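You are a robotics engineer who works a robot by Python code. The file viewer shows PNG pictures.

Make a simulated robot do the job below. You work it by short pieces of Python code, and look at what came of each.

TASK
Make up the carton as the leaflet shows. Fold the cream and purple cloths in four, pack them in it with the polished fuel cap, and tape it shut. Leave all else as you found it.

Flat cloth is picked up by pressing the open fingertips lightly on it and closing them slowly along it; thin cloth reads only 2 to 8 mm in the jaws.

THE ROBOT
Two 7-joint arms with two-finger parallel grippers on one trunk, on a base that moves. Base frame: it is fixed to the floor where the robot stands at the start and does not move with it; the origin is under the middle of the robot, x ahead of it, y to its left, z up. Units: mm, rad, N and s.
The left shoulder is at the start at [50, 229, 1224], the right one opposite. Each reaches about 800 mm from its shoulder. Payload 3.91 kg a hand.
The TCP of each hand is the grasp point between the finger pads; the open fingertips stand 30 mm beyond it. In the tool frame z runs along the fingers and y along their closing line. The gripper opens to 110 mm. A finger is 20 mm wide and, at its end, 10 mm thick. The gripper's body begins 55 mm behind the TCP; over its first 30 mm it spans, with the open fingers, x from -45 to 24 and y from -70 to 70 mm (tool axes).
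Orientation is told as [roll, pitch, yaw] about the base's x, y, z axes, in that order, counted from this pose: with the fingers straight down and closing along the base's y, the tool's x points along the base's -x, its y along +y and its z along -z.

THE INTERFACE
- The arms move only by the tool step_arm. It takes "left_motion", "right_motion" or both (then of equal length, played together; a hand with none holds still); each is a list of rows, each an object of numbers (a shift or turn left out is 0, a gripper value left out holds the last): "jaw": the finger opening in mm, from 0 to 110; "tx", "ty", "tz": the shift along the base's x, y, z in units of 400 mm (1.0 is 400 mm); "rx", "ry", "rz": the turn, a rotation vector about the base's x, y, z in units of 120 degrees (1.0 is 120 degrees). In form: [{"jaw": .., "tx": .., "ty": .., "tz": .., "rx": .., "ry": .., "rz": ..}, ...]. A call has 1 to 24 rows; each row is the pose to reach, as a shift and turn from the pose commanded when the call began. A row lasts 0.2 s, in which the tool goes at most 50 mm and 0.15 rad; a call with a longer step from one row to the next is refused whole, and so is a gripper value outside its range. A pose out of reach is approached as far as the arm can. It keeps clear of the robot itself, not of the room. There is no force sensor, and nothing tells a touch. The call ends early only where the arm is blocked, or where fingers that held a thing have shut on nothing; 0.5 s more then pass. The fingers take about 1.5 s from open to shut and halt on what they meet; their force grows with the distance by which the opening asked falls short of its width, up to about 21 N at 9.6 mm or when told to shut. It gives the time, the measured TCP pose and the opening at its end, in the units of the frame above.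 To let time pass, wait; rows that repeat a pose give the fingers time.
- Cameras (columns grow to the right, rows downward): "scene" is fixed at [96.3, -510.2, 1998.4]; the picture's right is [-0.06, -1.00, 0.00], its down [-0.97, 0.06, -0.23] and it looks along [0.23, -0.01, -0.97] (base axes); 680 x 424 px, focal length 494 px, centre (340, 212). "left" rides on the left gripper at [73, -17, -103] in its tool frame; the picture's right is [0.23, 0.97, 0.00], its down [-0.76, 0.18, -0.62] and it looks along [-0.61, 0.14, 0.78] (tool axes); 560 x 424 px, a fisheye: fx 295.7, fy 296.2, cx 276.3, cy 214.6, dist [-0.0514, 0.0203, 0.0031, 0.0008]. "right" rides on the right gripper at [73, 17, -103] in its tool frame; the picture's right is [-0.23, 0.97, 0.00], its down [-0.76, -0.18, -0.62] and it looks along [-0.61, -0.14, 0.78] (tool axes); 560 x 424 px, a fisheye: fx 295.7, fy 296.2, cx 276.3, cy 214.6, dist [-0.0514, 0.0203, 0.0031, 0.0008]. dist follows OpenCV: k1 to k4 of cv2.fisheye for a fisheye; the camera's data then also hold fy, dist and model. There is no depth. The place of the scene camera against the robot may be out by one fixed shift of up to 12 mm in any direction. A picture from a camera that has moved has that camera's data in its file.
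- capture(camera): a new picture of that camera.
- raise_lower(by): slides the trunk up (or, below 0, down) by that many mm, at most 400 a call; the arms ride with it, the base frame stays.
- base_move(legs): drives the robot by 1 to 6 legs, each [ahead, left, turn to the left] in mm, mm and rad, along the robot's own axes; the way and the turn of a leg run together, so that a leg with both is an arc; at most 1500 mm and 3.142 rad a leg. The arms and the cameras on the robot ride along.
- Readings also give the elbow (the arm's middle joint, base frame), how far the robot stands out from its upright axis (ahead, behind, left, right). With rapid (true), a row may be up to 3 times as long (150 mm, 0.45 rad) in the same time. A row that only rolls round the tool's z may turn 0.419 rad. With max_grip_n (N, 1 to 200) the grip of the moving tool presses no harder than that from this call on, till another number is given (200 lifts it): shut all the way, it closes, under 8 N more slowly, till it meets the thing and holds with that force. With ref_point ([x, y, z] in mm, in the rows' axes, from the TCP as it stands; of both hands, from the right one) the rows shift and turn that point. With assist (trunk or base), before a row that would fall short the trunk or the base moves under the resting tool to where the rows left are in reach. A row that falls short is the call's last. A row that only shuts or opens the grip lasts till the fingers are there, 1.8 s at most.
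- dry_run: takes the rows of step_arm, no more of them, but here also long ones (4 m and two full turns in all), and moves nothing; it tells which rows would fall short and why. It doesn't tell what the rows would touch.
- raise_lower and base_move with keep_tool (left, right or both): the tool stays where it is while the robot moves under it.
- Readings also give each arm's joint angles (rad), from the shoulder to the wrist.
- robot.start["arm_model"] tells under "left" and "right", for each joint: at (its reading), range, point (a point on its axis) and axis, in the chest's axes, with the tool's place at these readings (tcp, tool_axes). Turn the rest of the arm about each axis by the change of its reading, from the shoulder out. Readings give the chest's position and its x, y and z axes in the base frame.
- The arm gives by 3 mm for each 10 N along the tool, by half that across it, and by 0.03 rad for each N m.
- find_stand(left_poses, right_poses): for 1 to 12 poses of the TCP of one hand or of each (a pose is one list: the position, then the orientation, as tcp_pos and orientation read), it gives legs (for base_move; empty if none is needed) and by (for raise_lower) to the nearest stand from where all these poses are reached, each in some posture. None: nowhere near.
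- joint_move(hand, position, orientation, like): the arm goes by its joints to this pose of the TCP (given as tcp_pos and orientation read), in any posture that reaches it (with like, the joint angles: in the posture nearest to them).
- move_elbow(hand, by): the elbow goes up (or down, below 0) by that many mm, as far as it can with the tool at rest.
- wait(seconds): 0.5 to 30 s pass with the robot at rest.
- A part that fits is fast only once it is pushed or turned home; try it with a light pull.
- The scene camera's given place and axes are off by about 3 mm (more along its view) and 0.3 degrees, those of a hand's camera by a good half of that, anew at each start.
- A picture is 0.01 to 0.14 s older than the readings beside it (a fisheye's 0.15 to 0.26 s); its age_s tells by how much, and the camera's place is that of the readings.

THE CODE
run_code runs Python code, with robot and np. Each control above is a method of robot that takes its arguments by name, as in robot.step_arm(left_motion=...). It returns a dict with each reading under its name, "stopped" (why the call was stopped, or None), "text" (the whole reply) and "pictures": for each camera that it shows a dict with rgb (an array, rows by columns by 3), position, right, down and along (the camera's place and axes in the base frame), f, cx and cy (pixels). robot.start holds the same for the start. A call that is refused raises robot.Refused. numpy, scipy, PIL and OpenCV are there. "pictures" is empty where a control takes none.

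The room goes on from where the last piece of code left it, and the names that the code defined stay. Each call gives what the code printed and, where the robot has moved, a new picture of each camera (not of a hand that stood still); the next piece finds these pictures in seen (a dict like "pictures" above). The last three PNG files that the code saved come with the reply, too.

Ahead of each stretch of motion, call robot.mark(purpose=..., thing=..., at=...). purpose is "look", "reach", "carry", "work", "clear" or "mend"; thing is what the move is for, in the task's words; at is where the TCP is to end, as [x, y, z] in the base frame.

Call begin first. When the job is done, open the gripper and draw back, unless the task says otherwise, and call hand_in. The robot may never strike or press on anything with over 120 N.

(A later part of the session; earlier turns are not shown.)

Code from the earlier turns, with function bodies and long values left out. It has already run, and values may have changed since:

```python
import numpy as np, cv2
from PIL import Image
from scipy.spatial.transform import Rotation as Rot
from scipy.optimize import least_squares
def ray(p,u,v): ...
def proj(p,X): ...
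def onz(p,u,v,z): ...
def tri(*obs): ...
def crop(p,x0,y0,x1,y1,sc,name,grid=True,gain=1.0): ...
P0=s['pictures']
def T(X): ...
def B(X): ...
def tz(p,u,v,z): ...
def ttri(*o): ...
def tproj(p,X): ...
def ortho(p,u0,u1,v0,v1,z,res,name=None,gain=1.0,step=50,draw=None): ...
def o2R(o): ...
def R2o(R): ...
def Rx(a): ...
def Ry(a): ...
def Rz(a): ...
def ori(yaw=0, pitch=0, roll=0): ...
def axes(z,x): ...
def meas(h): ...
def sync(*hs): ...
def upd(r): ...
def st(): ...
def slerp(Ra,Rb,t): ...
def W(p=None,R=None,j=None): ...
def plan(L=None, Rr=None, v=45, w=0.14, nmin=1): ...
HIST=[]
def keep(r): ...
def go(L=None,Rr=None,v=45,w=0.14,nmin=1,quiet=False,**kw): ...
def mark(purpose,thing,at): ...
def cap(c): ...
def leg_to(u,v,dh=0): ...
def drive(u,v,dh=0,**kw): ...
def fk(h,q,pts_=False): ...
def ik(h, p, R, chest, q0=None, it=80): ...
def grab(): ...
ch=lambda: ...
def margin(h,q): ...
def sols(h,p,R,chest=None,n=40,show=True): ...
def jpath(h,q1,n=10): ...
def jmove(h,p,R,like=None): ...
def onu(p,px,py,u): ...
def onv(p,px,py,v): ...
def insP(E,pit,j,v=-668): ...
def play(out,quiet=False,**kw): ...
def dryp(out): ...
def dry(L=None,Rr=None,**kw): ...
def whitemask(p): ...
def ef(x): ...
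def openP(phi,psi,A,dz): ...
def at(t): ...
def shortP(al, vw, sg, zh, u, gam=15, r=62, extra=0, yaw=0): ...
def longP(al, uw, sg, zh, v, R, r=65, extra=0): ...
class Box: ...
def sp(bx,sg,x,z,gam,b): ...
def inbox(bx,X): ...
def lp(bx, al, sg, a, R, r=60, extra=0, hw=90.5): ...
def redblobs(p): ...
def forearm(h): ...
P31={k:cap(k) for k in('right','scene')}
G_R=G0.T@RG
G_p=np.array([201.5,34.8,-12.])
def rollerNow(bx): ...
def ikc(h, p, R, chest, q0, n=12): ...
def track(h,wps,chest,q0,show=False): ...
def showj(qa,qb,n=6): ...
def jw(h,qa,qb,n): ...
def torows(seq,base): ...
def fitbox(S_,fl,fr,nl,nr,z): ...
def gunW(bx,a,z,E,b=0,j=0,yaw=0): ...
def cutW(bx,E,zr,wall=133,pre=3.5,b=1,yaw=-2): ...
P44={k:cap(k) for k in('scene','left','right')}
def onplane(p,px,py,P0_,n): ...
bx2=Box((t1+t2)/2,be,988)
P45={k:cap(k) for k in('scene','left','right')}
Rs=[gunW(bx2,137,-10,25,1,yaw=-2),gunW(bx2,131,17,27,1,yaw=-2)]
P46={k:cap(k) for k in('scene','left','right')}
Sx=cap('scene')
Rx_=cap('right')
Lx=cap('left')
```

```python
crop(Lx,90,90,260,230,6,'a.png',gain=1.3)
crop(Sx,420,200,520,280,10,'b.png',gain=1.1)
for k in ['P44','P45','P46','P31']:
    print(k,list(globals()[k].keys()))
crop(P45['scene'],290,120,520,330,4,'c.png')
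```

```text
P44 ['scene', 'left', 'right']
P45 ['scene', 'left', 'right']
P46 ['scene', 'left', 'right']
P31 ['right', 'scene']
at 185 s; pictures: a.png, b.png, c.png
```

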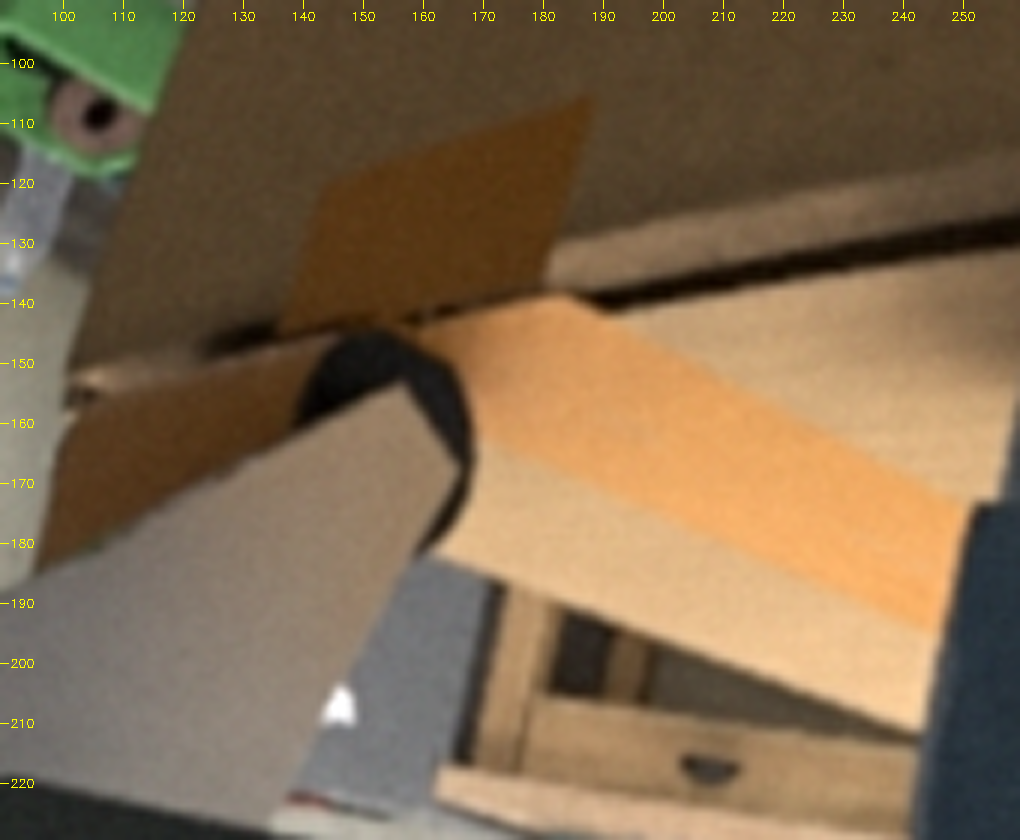

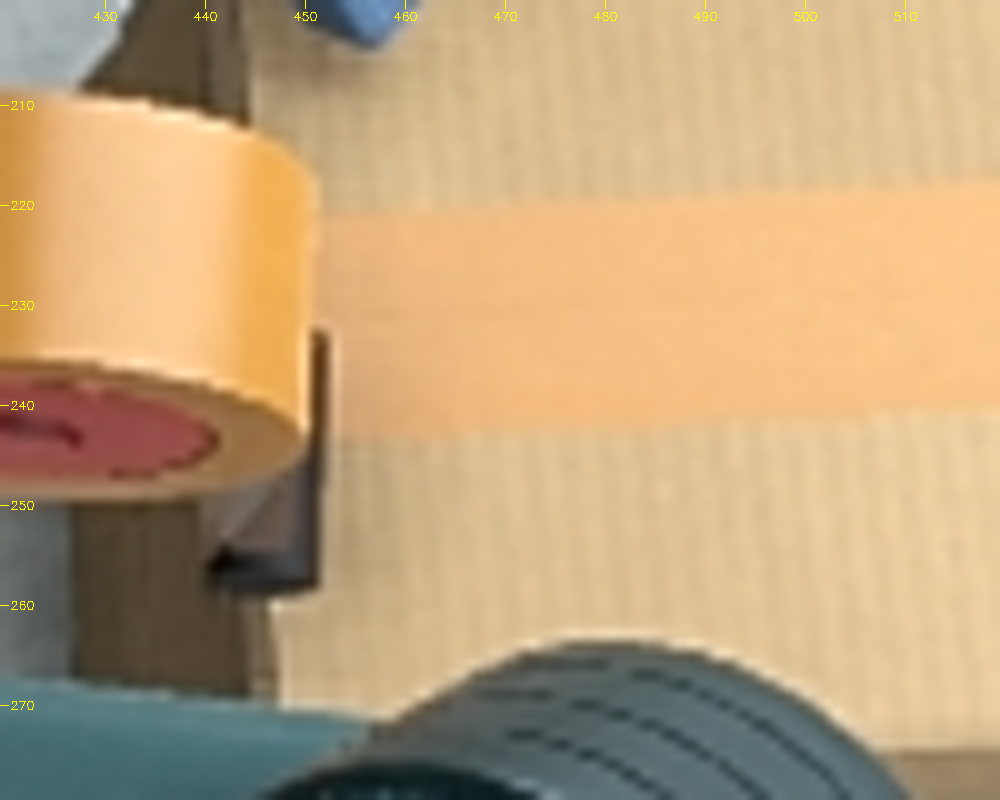

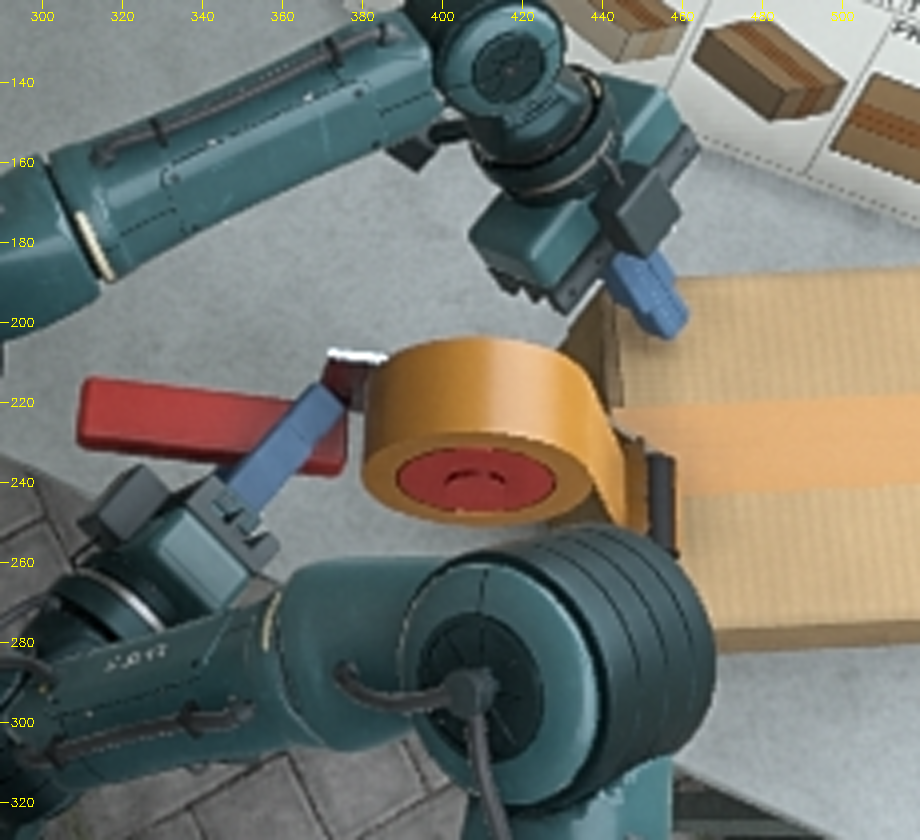

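```python
crop(P0['scene'],380,40,640,260,4,'a.png',grid=False)
print(len(HIST))
for i,hh in enumerate(HIST): print(i,list(hh.keys()),end='; ')
crop(Lx,430,0,560,320,4,'b.png',grid=False,gain=1.2)
crop(Rx_,280,0,450,160,6,'c.png',grid=False,gain=1.2)
```

```text
86
0 ['scene', 'right', 'left']; 1 ['scene', 'right', 'left']; 2 ['scene', 'right', 'left']; 3 ['scene', 'right', 'left']; 4 ['right']; 5 ['left']; 6 ['left']; 7 ['scene', 'right', 'left']; 8 ['scene']; 9 ['scene', 'right', 'left']; 10 ['scene', 'right', 'left']; 11 ['right']; 12 ['scene']; 13 ['scene', 'right', 'left']; 14 ['right']; 15 ['right']; 16 ['right']; 17 ['right']; 18 ['scene', 'right', 'left']; 19 ['scene']; 20 ['scene', 'right', 'left']; 21 ['scene', 'right', 'left']; 22 ['scene', 'right', 'left']; 23 ['scene']; 24 ['scene', 'right', 'left']; 25 ['scene', 'right', 'left']; 26 ['scene']; 27 ['left']; 28 ['right']; 29 ['scene', 'right', 'left']; 30 ['scene']; 31 ['left']; 32 ['right']; 33 ['scene', 'right', 'left']; 34 ['scene', 'right', 'left']; 35 ['scene']; 36 ['left']; 37 ['right']; 38 ['scene']; 39 ['left']; 40 ['right']; 41 ['scene', 'right', 'left']; 42 ['scene', 'right', 'left']; 43 ['scene', 'right', 'left']; 44 ['scene', 'right', 'left']; 45 ['right']; 46 ['scene', 'right', 'left']; 47 ['scene', 'right', 'left']; 48 ['right']; 49 ['scene']; 50 ['right']; 51 ['scene', 'right', 'left']; 52 ['scene', 'right', 'left']; 53 ['scene', 'right', 'left']; 54 ['scene', 'right', 'left']; 55 ['scene']; 56 ['left']; 57 ['right']; 58 ['scene']; 59 ['left']; 60 ['right']; 61 ['scene']; 62 ['left']; 63 ['right']; 64 ['scene', 'right', 'left']; 65 ['scene']; 66 ['left']; 67 ['right']; 68 ['scene']; 69 ['left']; 70 ['right']; 71 ['scene']; 72 ['left']; 73 ['right']; 74 ['scene']; 75 ['left']; 76 ['right']; 77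 ['scene']; 78 ['left']; 79 ['right']; 80 ['scene']; 81 ['left']; 82 ['right']; 83 ['scene']; 84 ['right']; 85 ['left'];
at 185 s; pictures: a.png, b.png, c.png
```

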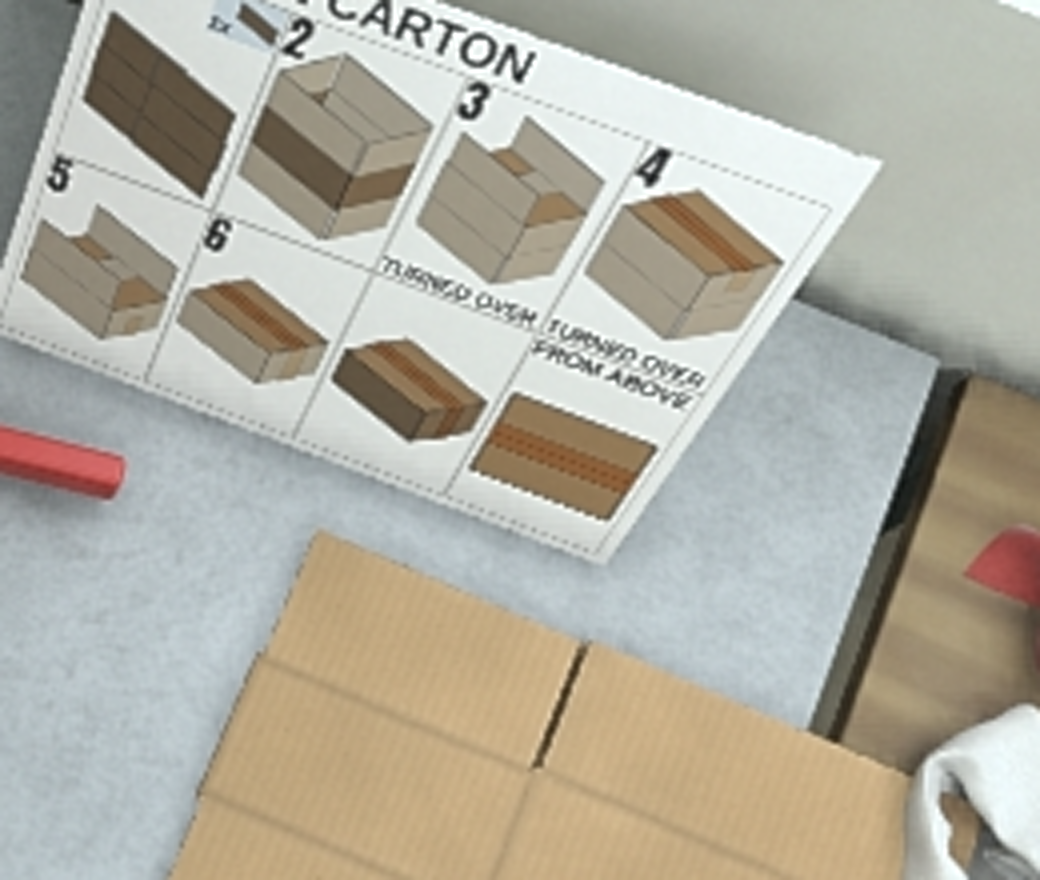

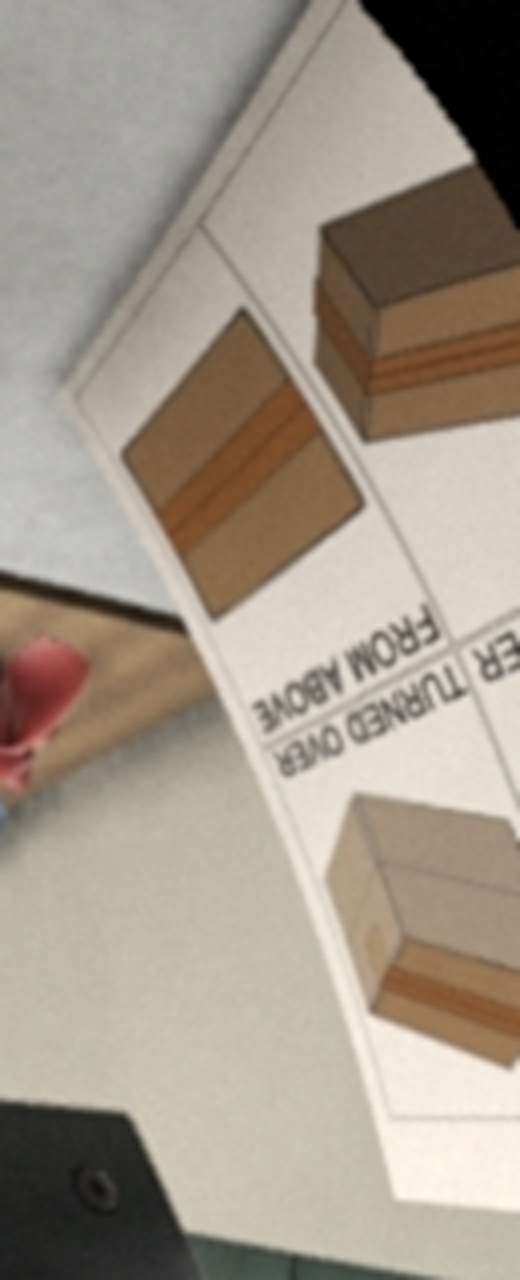

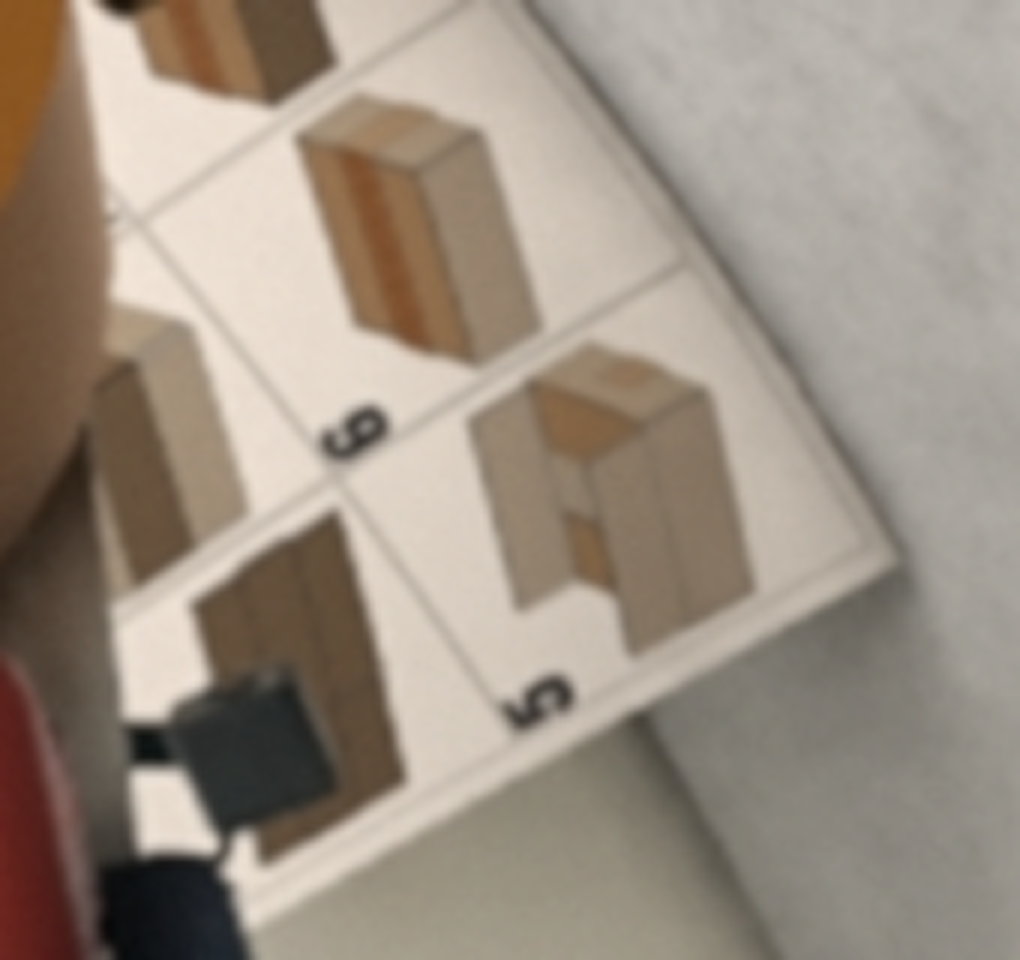

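```python
ims=[]
for i in [69,72,75,78,81]:
    p=HIST[i]['left']; ims.append(cv2.resize(np.clip(p['rgb'][70:250,60:280]*1.25,0,255).astype(np.uint8),None,fx=2.6,fy=2.6,interpolation=cv2.INTER_CUBIC))
ims.append(cv2.resize(np.clip(Lx['rgb'][70:250,60:280]*1.25,0,255).astype(np.uint8),None,fx=2.6,fy=2.6,interpolation=cv2.INTER_CUBIC))
Image.fromarray(np.vstack([np.hstack(ims[:3]),np.hstack(ims[3:])])).save('a.png')
ims=[]
for i in [68,71,74,77,80,83]:
    p=HIST[i]['scene']; ims.append(cv2.resize(p['rgb'][190:290,400:520],None,fx=4.6,fy=4.6,interpolation=cv2.INTER_CUBIC))
Image.fromarray(np.vstack([np.hstack(ims[:3]),np.hstack(ims[3:])])).save('b.png')
n_=bx2.R@Rz(-2.5)@[0,1,0]
for q in [(143.5,120.5),(187.5,105),(181,131),(135,145),(182,138.5),(292,112),(296,122)]:
    print(q,inbox(bx2,onplane(Lx,*q,bx2.p(0,132.7,0),n_)).round(1))
```

```text
(143.5, 120.5) [-27.8 133.9 -18.6]
(187.5, 105) [ 18.6 131.9 -19.5]
(181, 131) [ 19.8 131.8  -2.1]
(135, 145) [-29.  134.   -0.1]
(182, 138.5) [ 22.7 131.7   3. ]
(292, 112) [ 89.3 128.8  -1.6]
(296, 122) [ 91.8 128.7   3.7]
at 185 s; pictures: a.png, b.png
```

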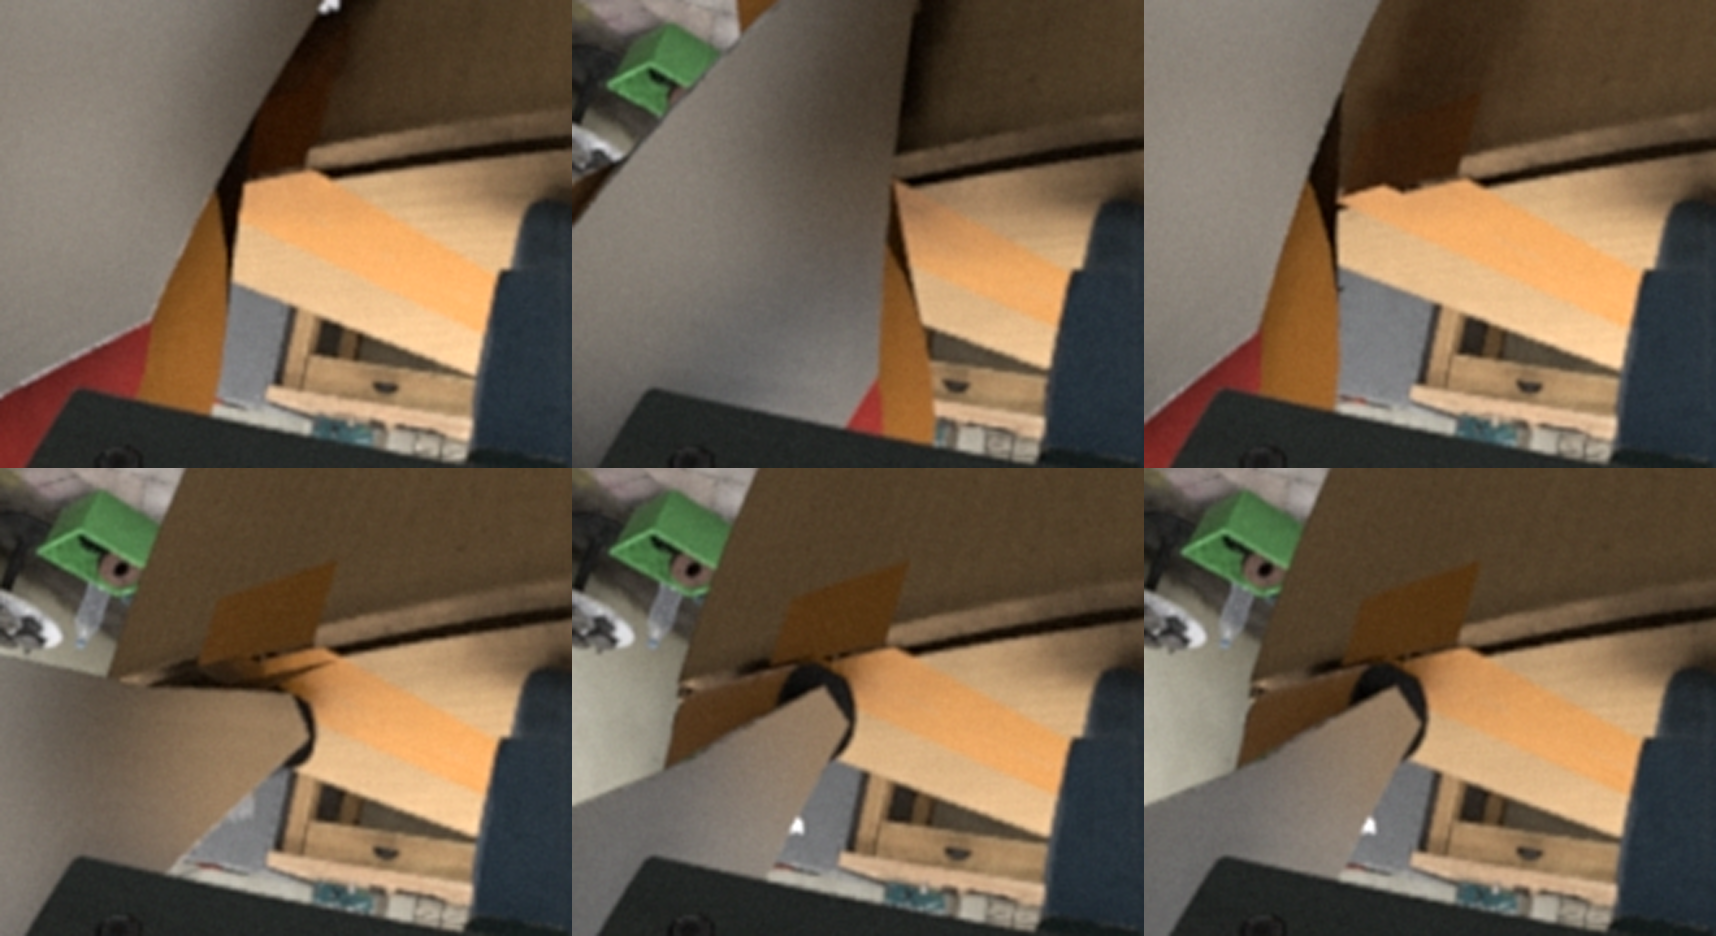

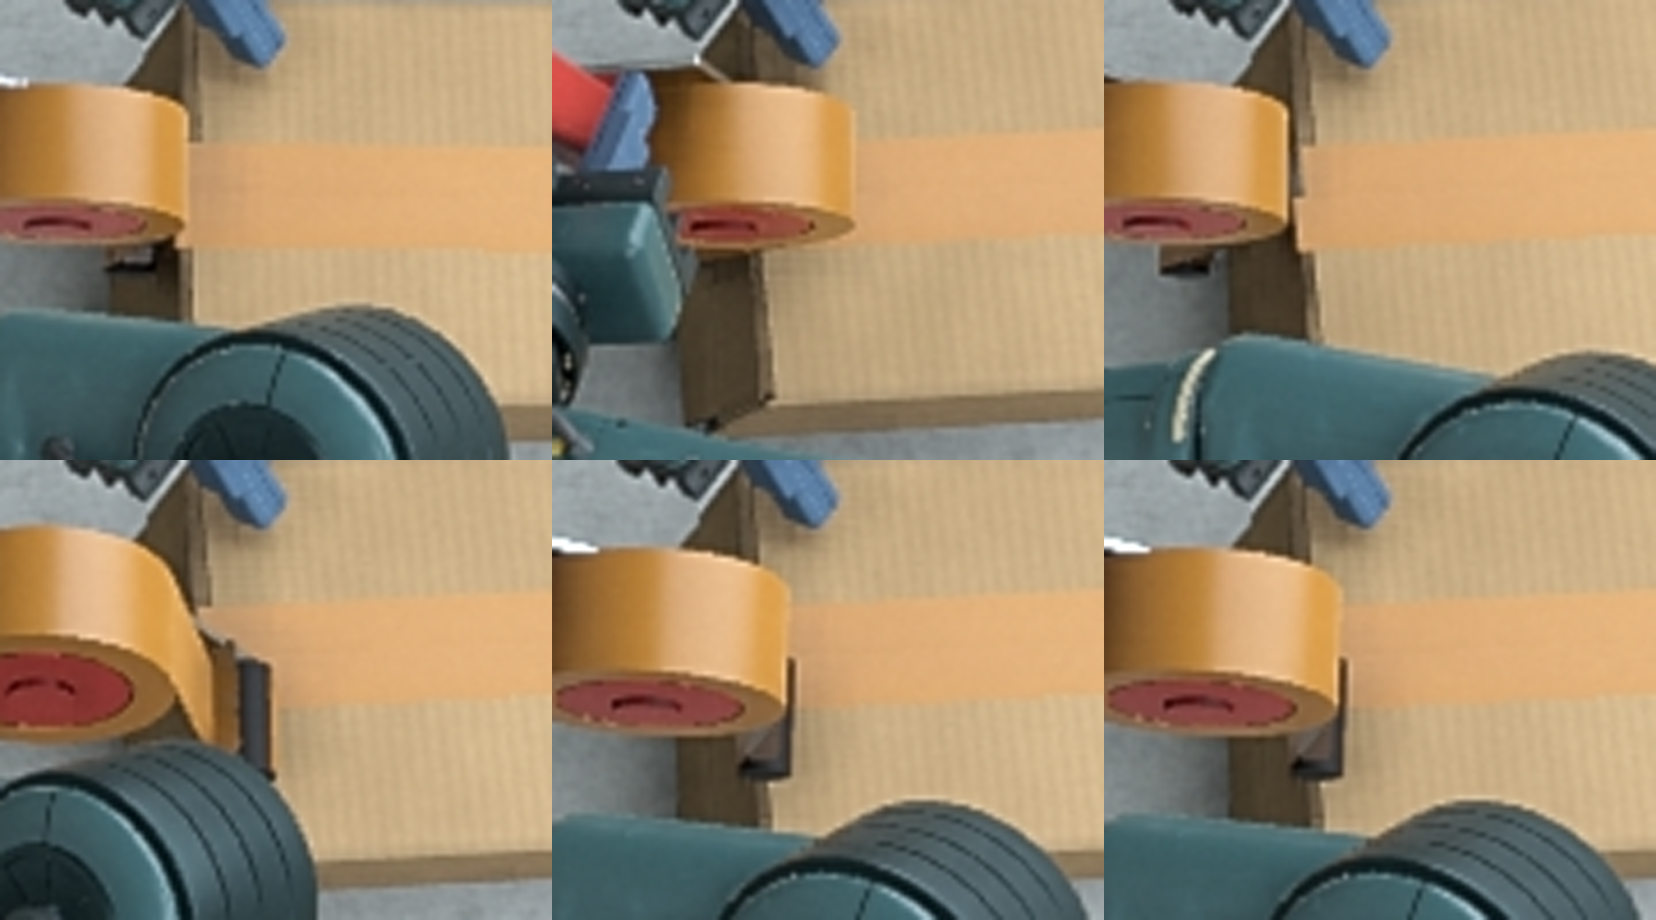

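```python
def gunlines():
    L=[]
    th=np.linspace(0,2*np.pi,49)
    def circ(h,g,r,n): return np.stack([h+r*np.cos(th),g+r*np.sin(th),np.full_like(th,n)],1)
    L+= [circ(0,0,11.5,-27),circ(0,0,11.5,27),circ(109,59,54,-24),circ(109,59,54,24),circ(109,59,38,-24),circ(109,59,14,-30)]
    for n in(-16,16):
        L.append(np.array([[167,23.9,n],[293,23.9,n],[293,45.7,n],[167,45.7,n],[167,23.9,n]]))
    for h in(167,293):
        for g in(23.9,45.7): L.append(np.array([[h,g,-16],[h,g,16]]))
    L.append(np.array([[13,26,-27],[13,26,27]]))
    return L
def gunpose(pR=None,GR=None,Gp=None):
    p,R=pR or meas('right'); GR=G_R if GR is None else GR; Gp=G_p if Gp is None else Gp
    G=R@GR.T; return p-G@Gp,G
def overlay(p,c,G,x0,y0,x1,y1,sc,gain=1.2,L=None):
    im=cv2.resize(np.clip(p['rgb'][y0:y1,x0:x1]*gain,0,255).astype(np.uint8),None,fx=sc,fy=sc,interpolation=cv2.INTER_CUBIC)
    for l in (L or gunlines()):
        if len(l)<10: l=np.vstack([np.linspace(l[i],l[i+1],10) for i in range(len(l)-1)])
        q=tproj(p,c+l@G.T); q=((q-[x0,y0]+.5)*sc*8).astype(np.int32)
        cv2.polylines(im,[q],False,(0,255,0),1,cv2.LINE_AA,3)
    return im
def handpose(p,h='right'):
    # tool pose from a hand camera's picture data
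    Rc=np.stack([T(p['right']),T(p['down']),T(p['along'])],1)
    ref=Rx_ if h=='right' else Lx
    R0c=np.stack([T(ref['right']),T(ref['down']),T(ref['along'])],1); p0,R0_=HP0[h]
    R=Rc@np.linalg.inv(R0c)@R0_; R=Rot.from_matrix(R).as_matrix()
    return T(p['position'])-R@R0_.T@(T(ref['position'])-p0),R
HP0={h:meas(h) for h in('left','right')}
c_,G_=gunpose(handpose(HIST[70]['right']))
a=overlay(HIST[68]['scene'],c_,G_,300,180,480,290,5)
c2,G2=gunpose()
b=overlay(Sx,c2,G2,300,180,480,290,5)
Image.fromarray(np.vstack([a,b])).save('a.png')
a=overlay(HIST[70]['right'],c_,G_,70,0,340,270,3)
b=overlay(Rx_,c2,G2,70,0,340,270,3)
Image.fromarray(np.hstack([a,b])).save('b.png')
```

```text
at 185 s; pictures: a.png, b.png
```

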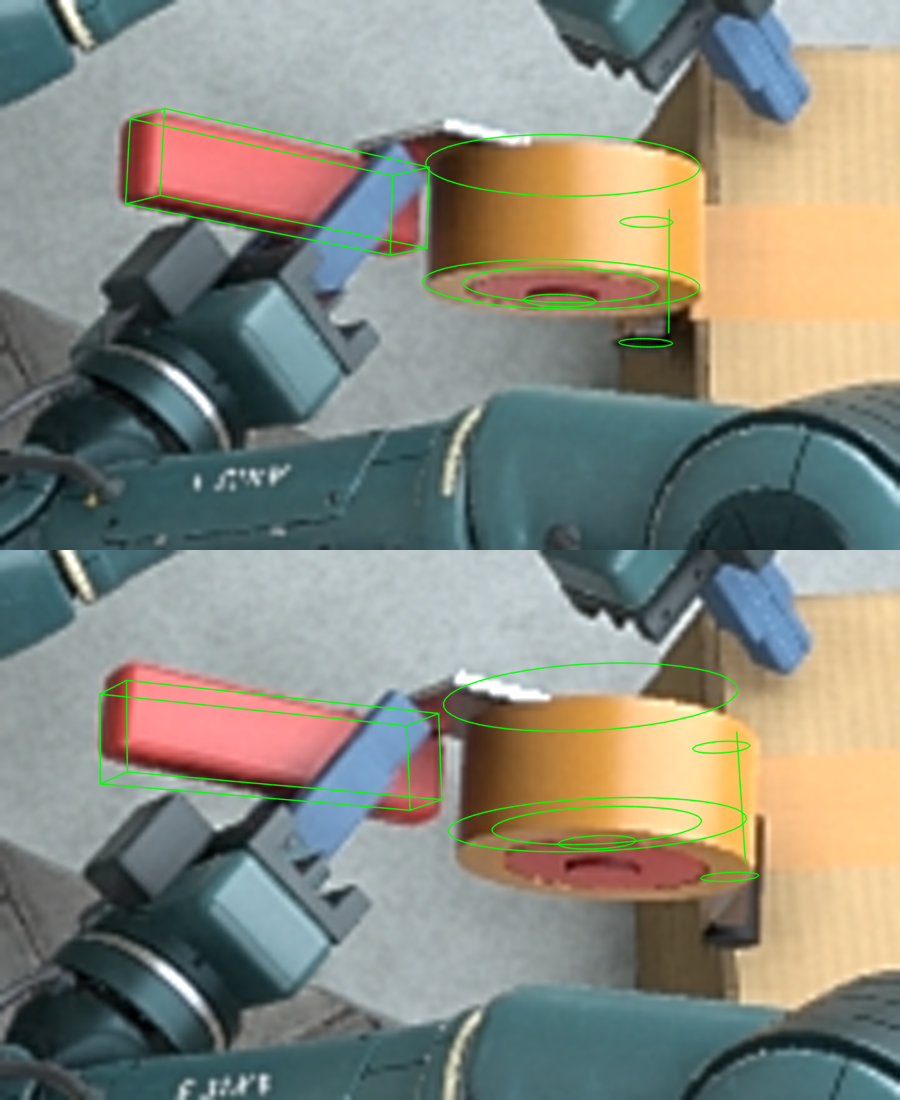

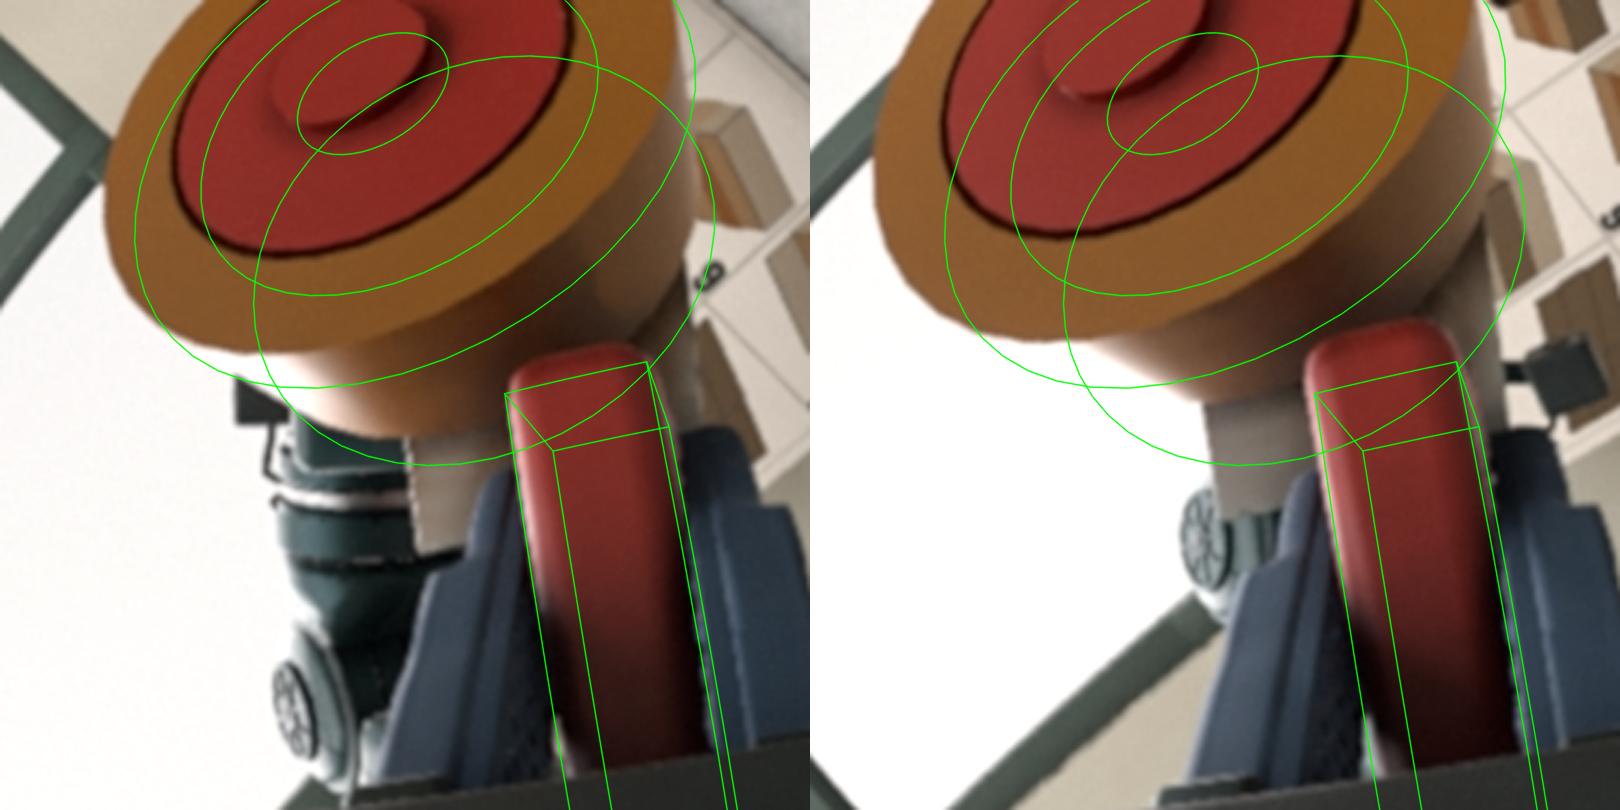

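```python
G_R0,G_p0=G_R.copy(),G_p.copy()
feat=np.array([[109,59,-30],[0,0,-27],[293,45.7,16],[293,23.9,-16]],float)
obs_=np.array([[603-2,869-550+3],[732+2,940-550+3],[134,660-550],[102,757-550]])/5+[300,180]-.5
def mk(x):
    Rn=Ry(x[0])  # about tool y
    GR=G_R0@Rn
    return GR,G_p0+[x[1],0,x[2]]
def res(x):
    c,G=gunpose(None,*mk(x)); return np.r_[(tproj(Sx,c+feat@G.T)-obs_).ravel(),x[1]*.1,x[2]*.1]
s=least_squares(res,[0,0,0]); print(s.x,res(s.x).round(1))
GRn,Gpn=mk(s.x); c2,G2=gunpose(None,GRn,Gpn); print(inbox(bx2,c2),bx2.R.T@G2)
a=overlay(Sx,c2,G2,300,180,480,290,5); Image.fromarray(a).save('a.png')
a=overlay(HIST[70]['right'],c_,G_,70,0,340,270,3)
b=overlay(Rx_,c2,G2,70,0,340,270,3)
Image.fromarray(np.hstack([a,b])).save('b.png')
Image.fromarray(overlay(Lx,c2,G2,0,90,260,290,4)).save('c.png')
```

```text
[-6.734  1.653  1.903] [-1.1  0.9 -0.8 -0.9  1.2 -0.5  0.4  0.5  0.2  0.2]
[-25.907 131.022  15.851] [[ 0.149 -0.015  0.989]
 [ 0.879 -0.455 -0.14 ]
 [ 0.452  0.89  -0.055]]
at 185 s; pictures: a.png, b.png, c.png
```

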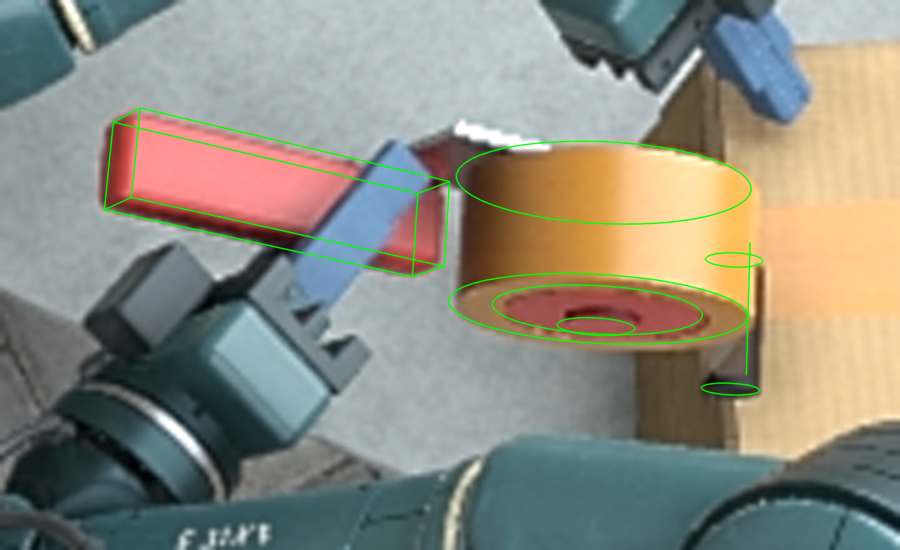

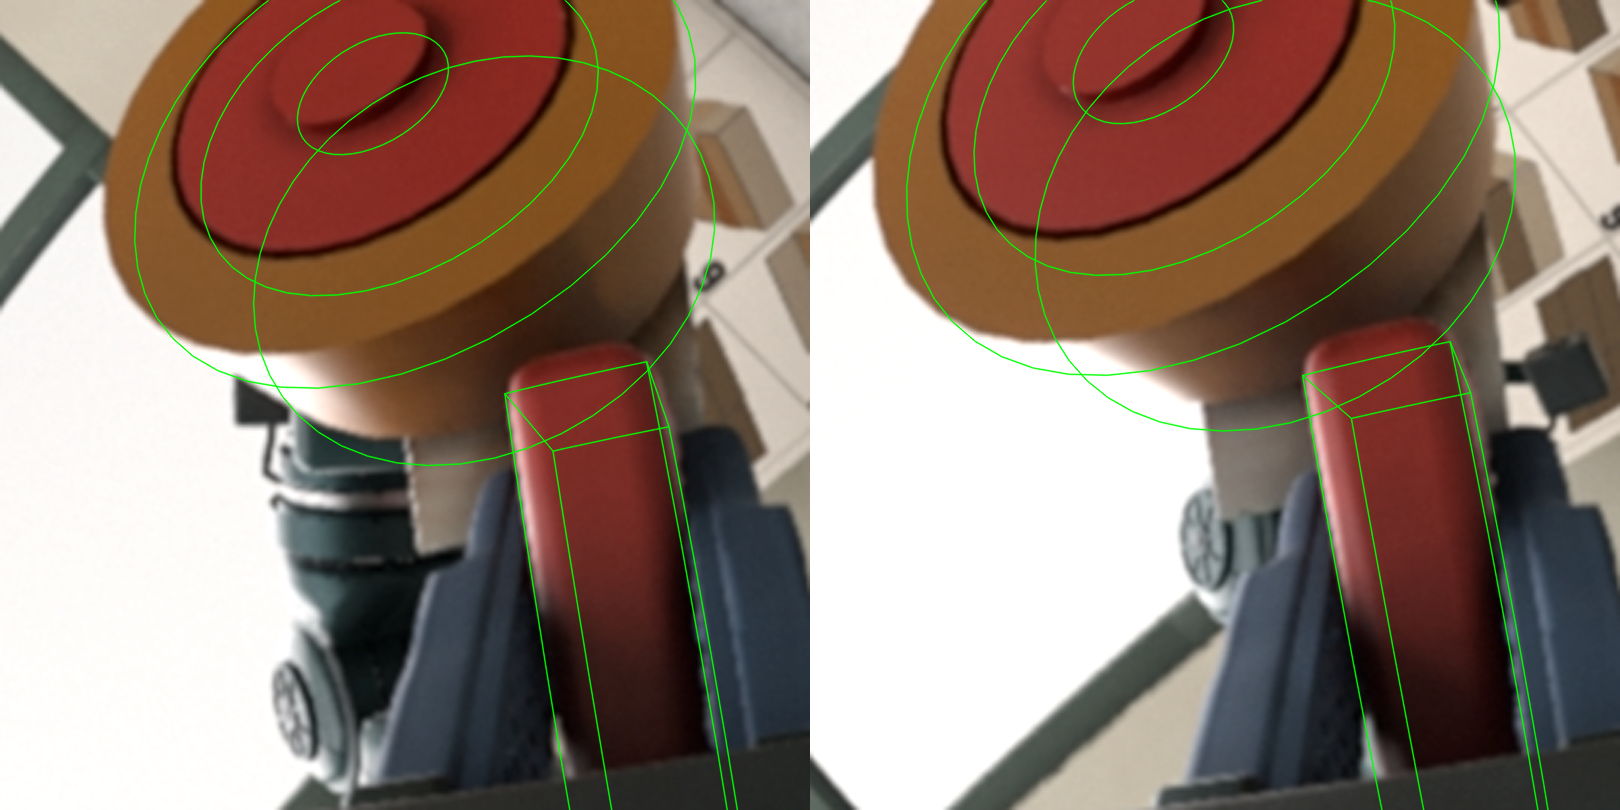

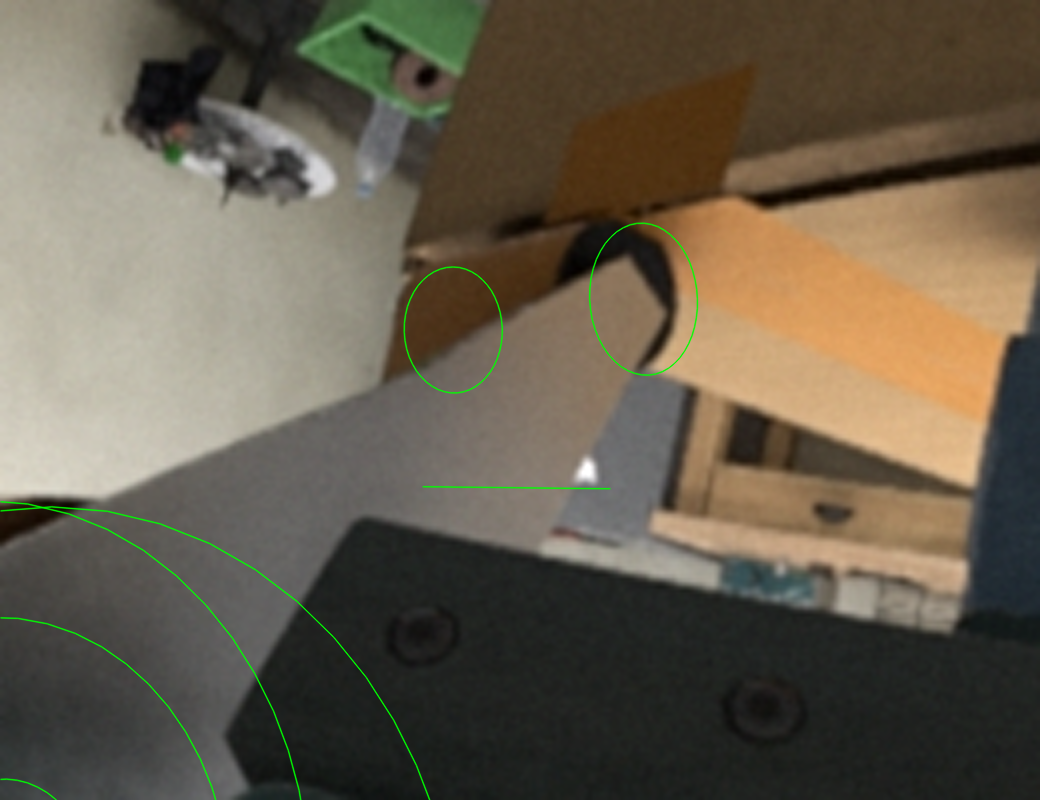

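```python
G_R,G_p=GRn,Gpn
print(rollerNow(bx2))
wp=[gunW(bx2,133,20,27,-8,yaw=-4),gunW(bx2,138,19,26,0,yaw=-2.5),gunW(bx2,147,16,24,0,yaw=-2.5),gunW(bx2,148,5,22,0.5,yaw=-2.5),gunW(bx2,145,-4,22,0.5,yaw=-2.5)]
print(dry(Rr=wp+[gunW(bx2,141,-48,22,0.5,yaw=-2.5)]))
mark('mend','tape on the carton bottom',wp[-1][0])
go(Rr=wp,v=12,w=0.08)
print(rollerNow(bx2))
```

```text
(array([-25.9, 131. ,  15.9]), 27.2, 8.6)
every row is in reach
every row is in reach
left p [ 668.1 -492.9 1020.8] err [-0.9 -2.   5.5] rerr [-0.7 -0.1  0.1] z [-0.16 -0.66 -0.74] x [ 0.18  0.71 -0.68] w 0.0 q [ 1.26 -0.02 -1.1   0.8   1.68 -1.34 -1.15] elb [ 461. -185. 1139.]
right p [ 500.3 -350.4 1092.7] err [ 0.  -0.2  0.3] rerr [ 0.2 -0.1  0.1] z [ 0.96 -0.15 -0.22] x [-0.21 -0.93 -0.31] w 21.8 q [ 2.08 -0.34 -2.12  2.07  0.92 -1.86  1.36] elb [ 418. -500. 1356.]
base [ 115. -390.] -0.002 chest [ 112. -389. 1225.] out [640.0, 300.0, 300.0, 300.0] t 187.8 stopped None
(array([  1.1, 145.1,  -4.1]), 22.2, 2.1)
at 188 s; pictures: scene, right
```

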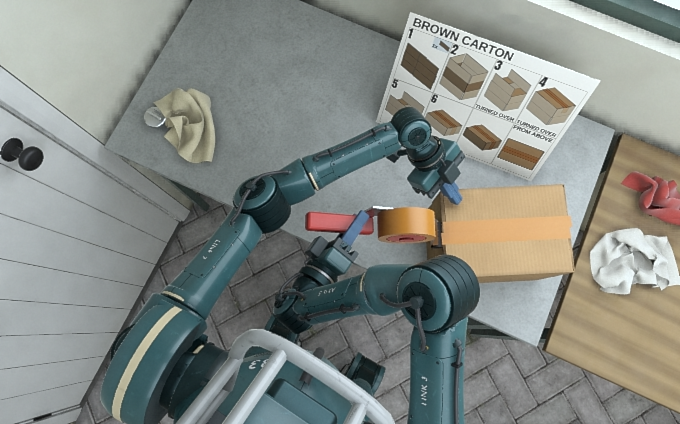

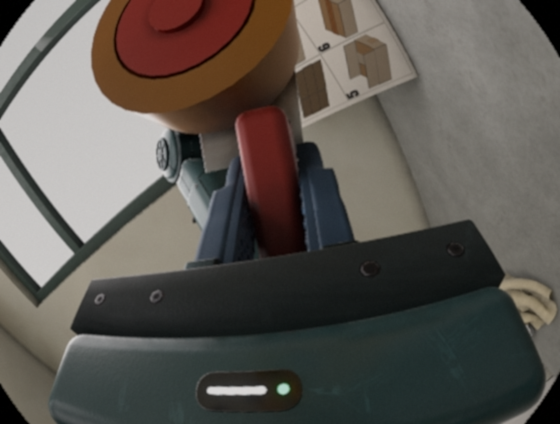

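```python
P47=grab(); L47=cap('left')
c2,G2=gunpose()
Image.fromarray(overlay(L47,c2,G2,60,30,260,230,5,gain=1.5,L=gunlines()[:2]+gunlines()[-1:])).save('a.png')
Image.fromarray(overlay(P47['scene'],c2,G2,380,190,490,280,9,L=gunlines()[:2]+gunlines()[-1:])).save('b.png')
```

```text
at 188 s; pictures: a.png, b.png
```

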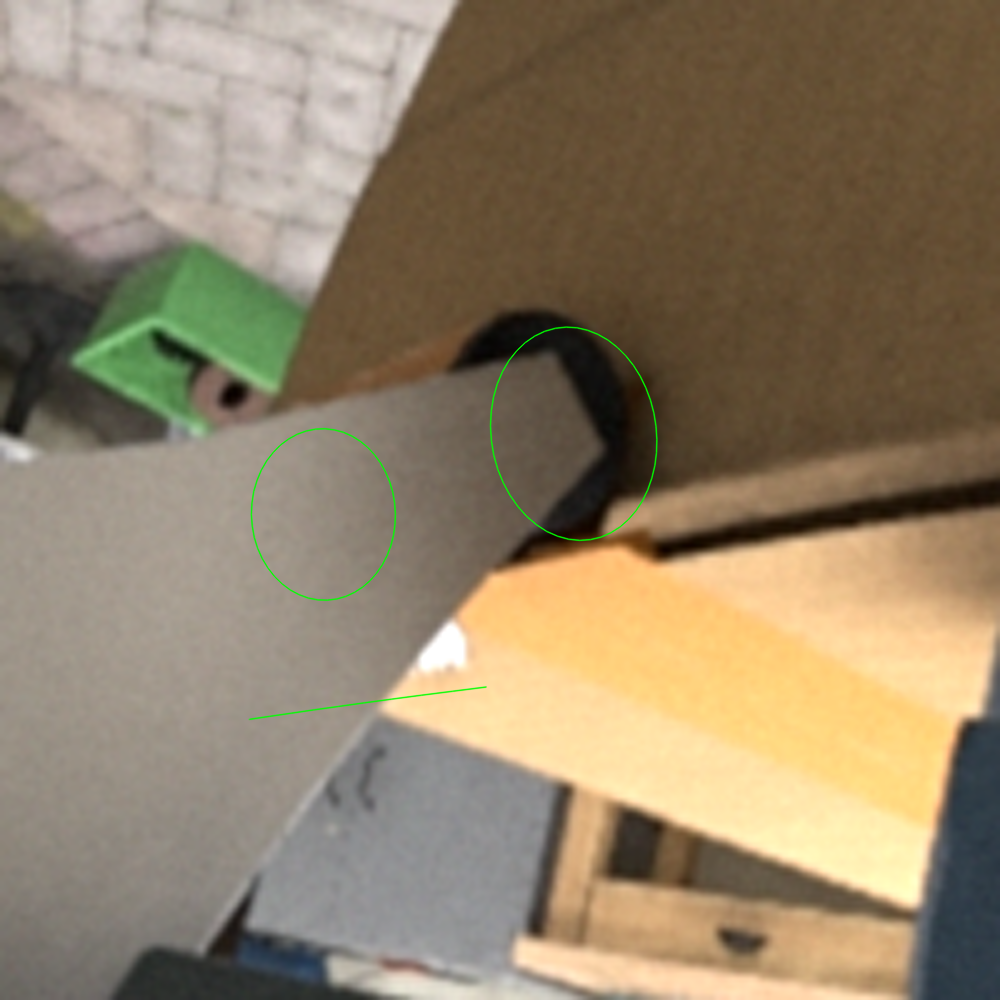

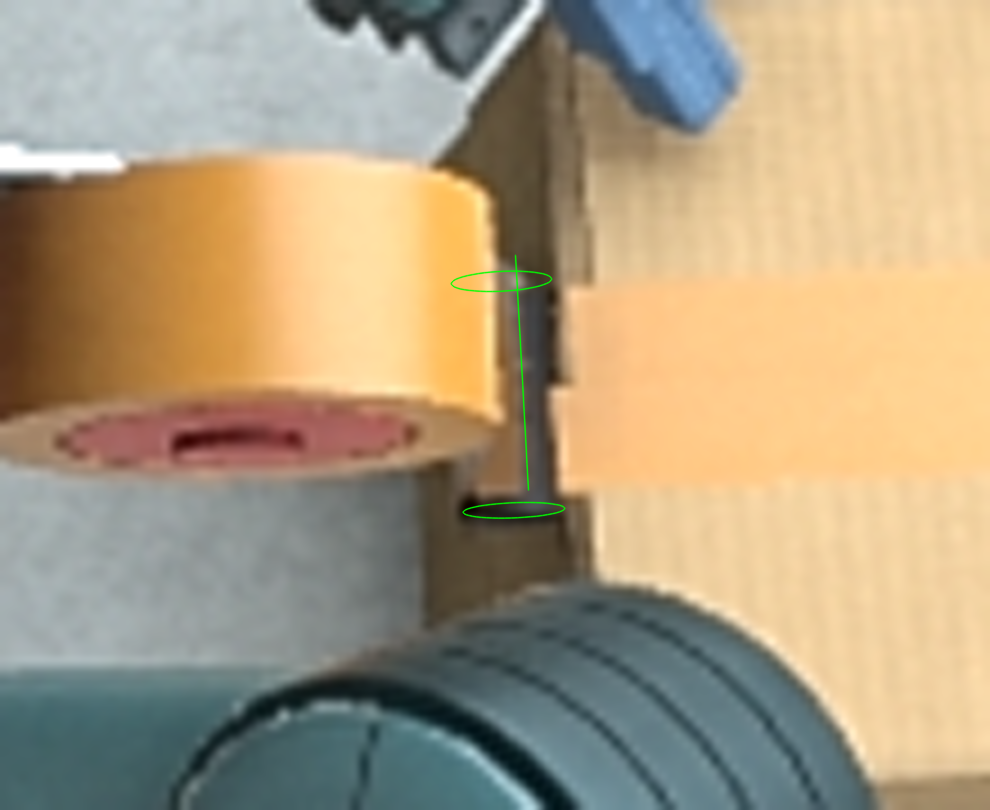

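```python
wp=[gunW(bx2,139.5,-7,22,1,yaw=-2.5),gunW(bx2,139.5,-45,22,1,yaw=-2.5)]
mark('work','tape on the carton bottom',wp[-1][0])
go(Rr=wp,v=10,w=0.08)
print(rollerNow(bx2))
L48=cap('left'); S48=cap('scene')
c2,G2=gunpose()
Image.fromarray(overlay(L48,c2,G2,60,0,260,200,5,gain=1.5,L=gunlines()[:2]+gunlines()[-1:])).save('a.png')
Image.fromarray(overlay(S48,c2,G2,380,190,490,280,9,L=gunlines()[:2]+gunlines()[-1:])).save('b.png')
```

```text
left p [ 668.1 -493.1 1020.8] err [-0.9 -2.2  5.5] rerr [-0.8 -0.2  0.2] z [-0.16 -0.66 -0.74] x [ 0.18  0.71 -0.68] w 0.0 q [ 1.26 -0.02 -1.1   0.8   1.68 -1.33 -1.14] elb [ 461. -185. 1139.]
right p [ 501.8 -353.8 1051. ] err [-1.5  1.1 -0.4] rerr [0.7 0.2 0.3] z [ 0.96 -0.14 -0.23] x [-0.21 -0.93 -0.31] w 22.4 q [ 1.96 -0.38 -2.22  2.03  0.85 -1.87  1.43] elb [ 428. -490. 1322.]
base [ 115. -390.] -0.002 chest [ 112. -389. 1225.] out [640.0, 300.0, 300.0, 300.0] t 189.2 stopped None
(array([  1.5, 142.5, -47.5]), 22.7, 1.9)
at 189 s; pictures: scene, right, a.png, b.png
```

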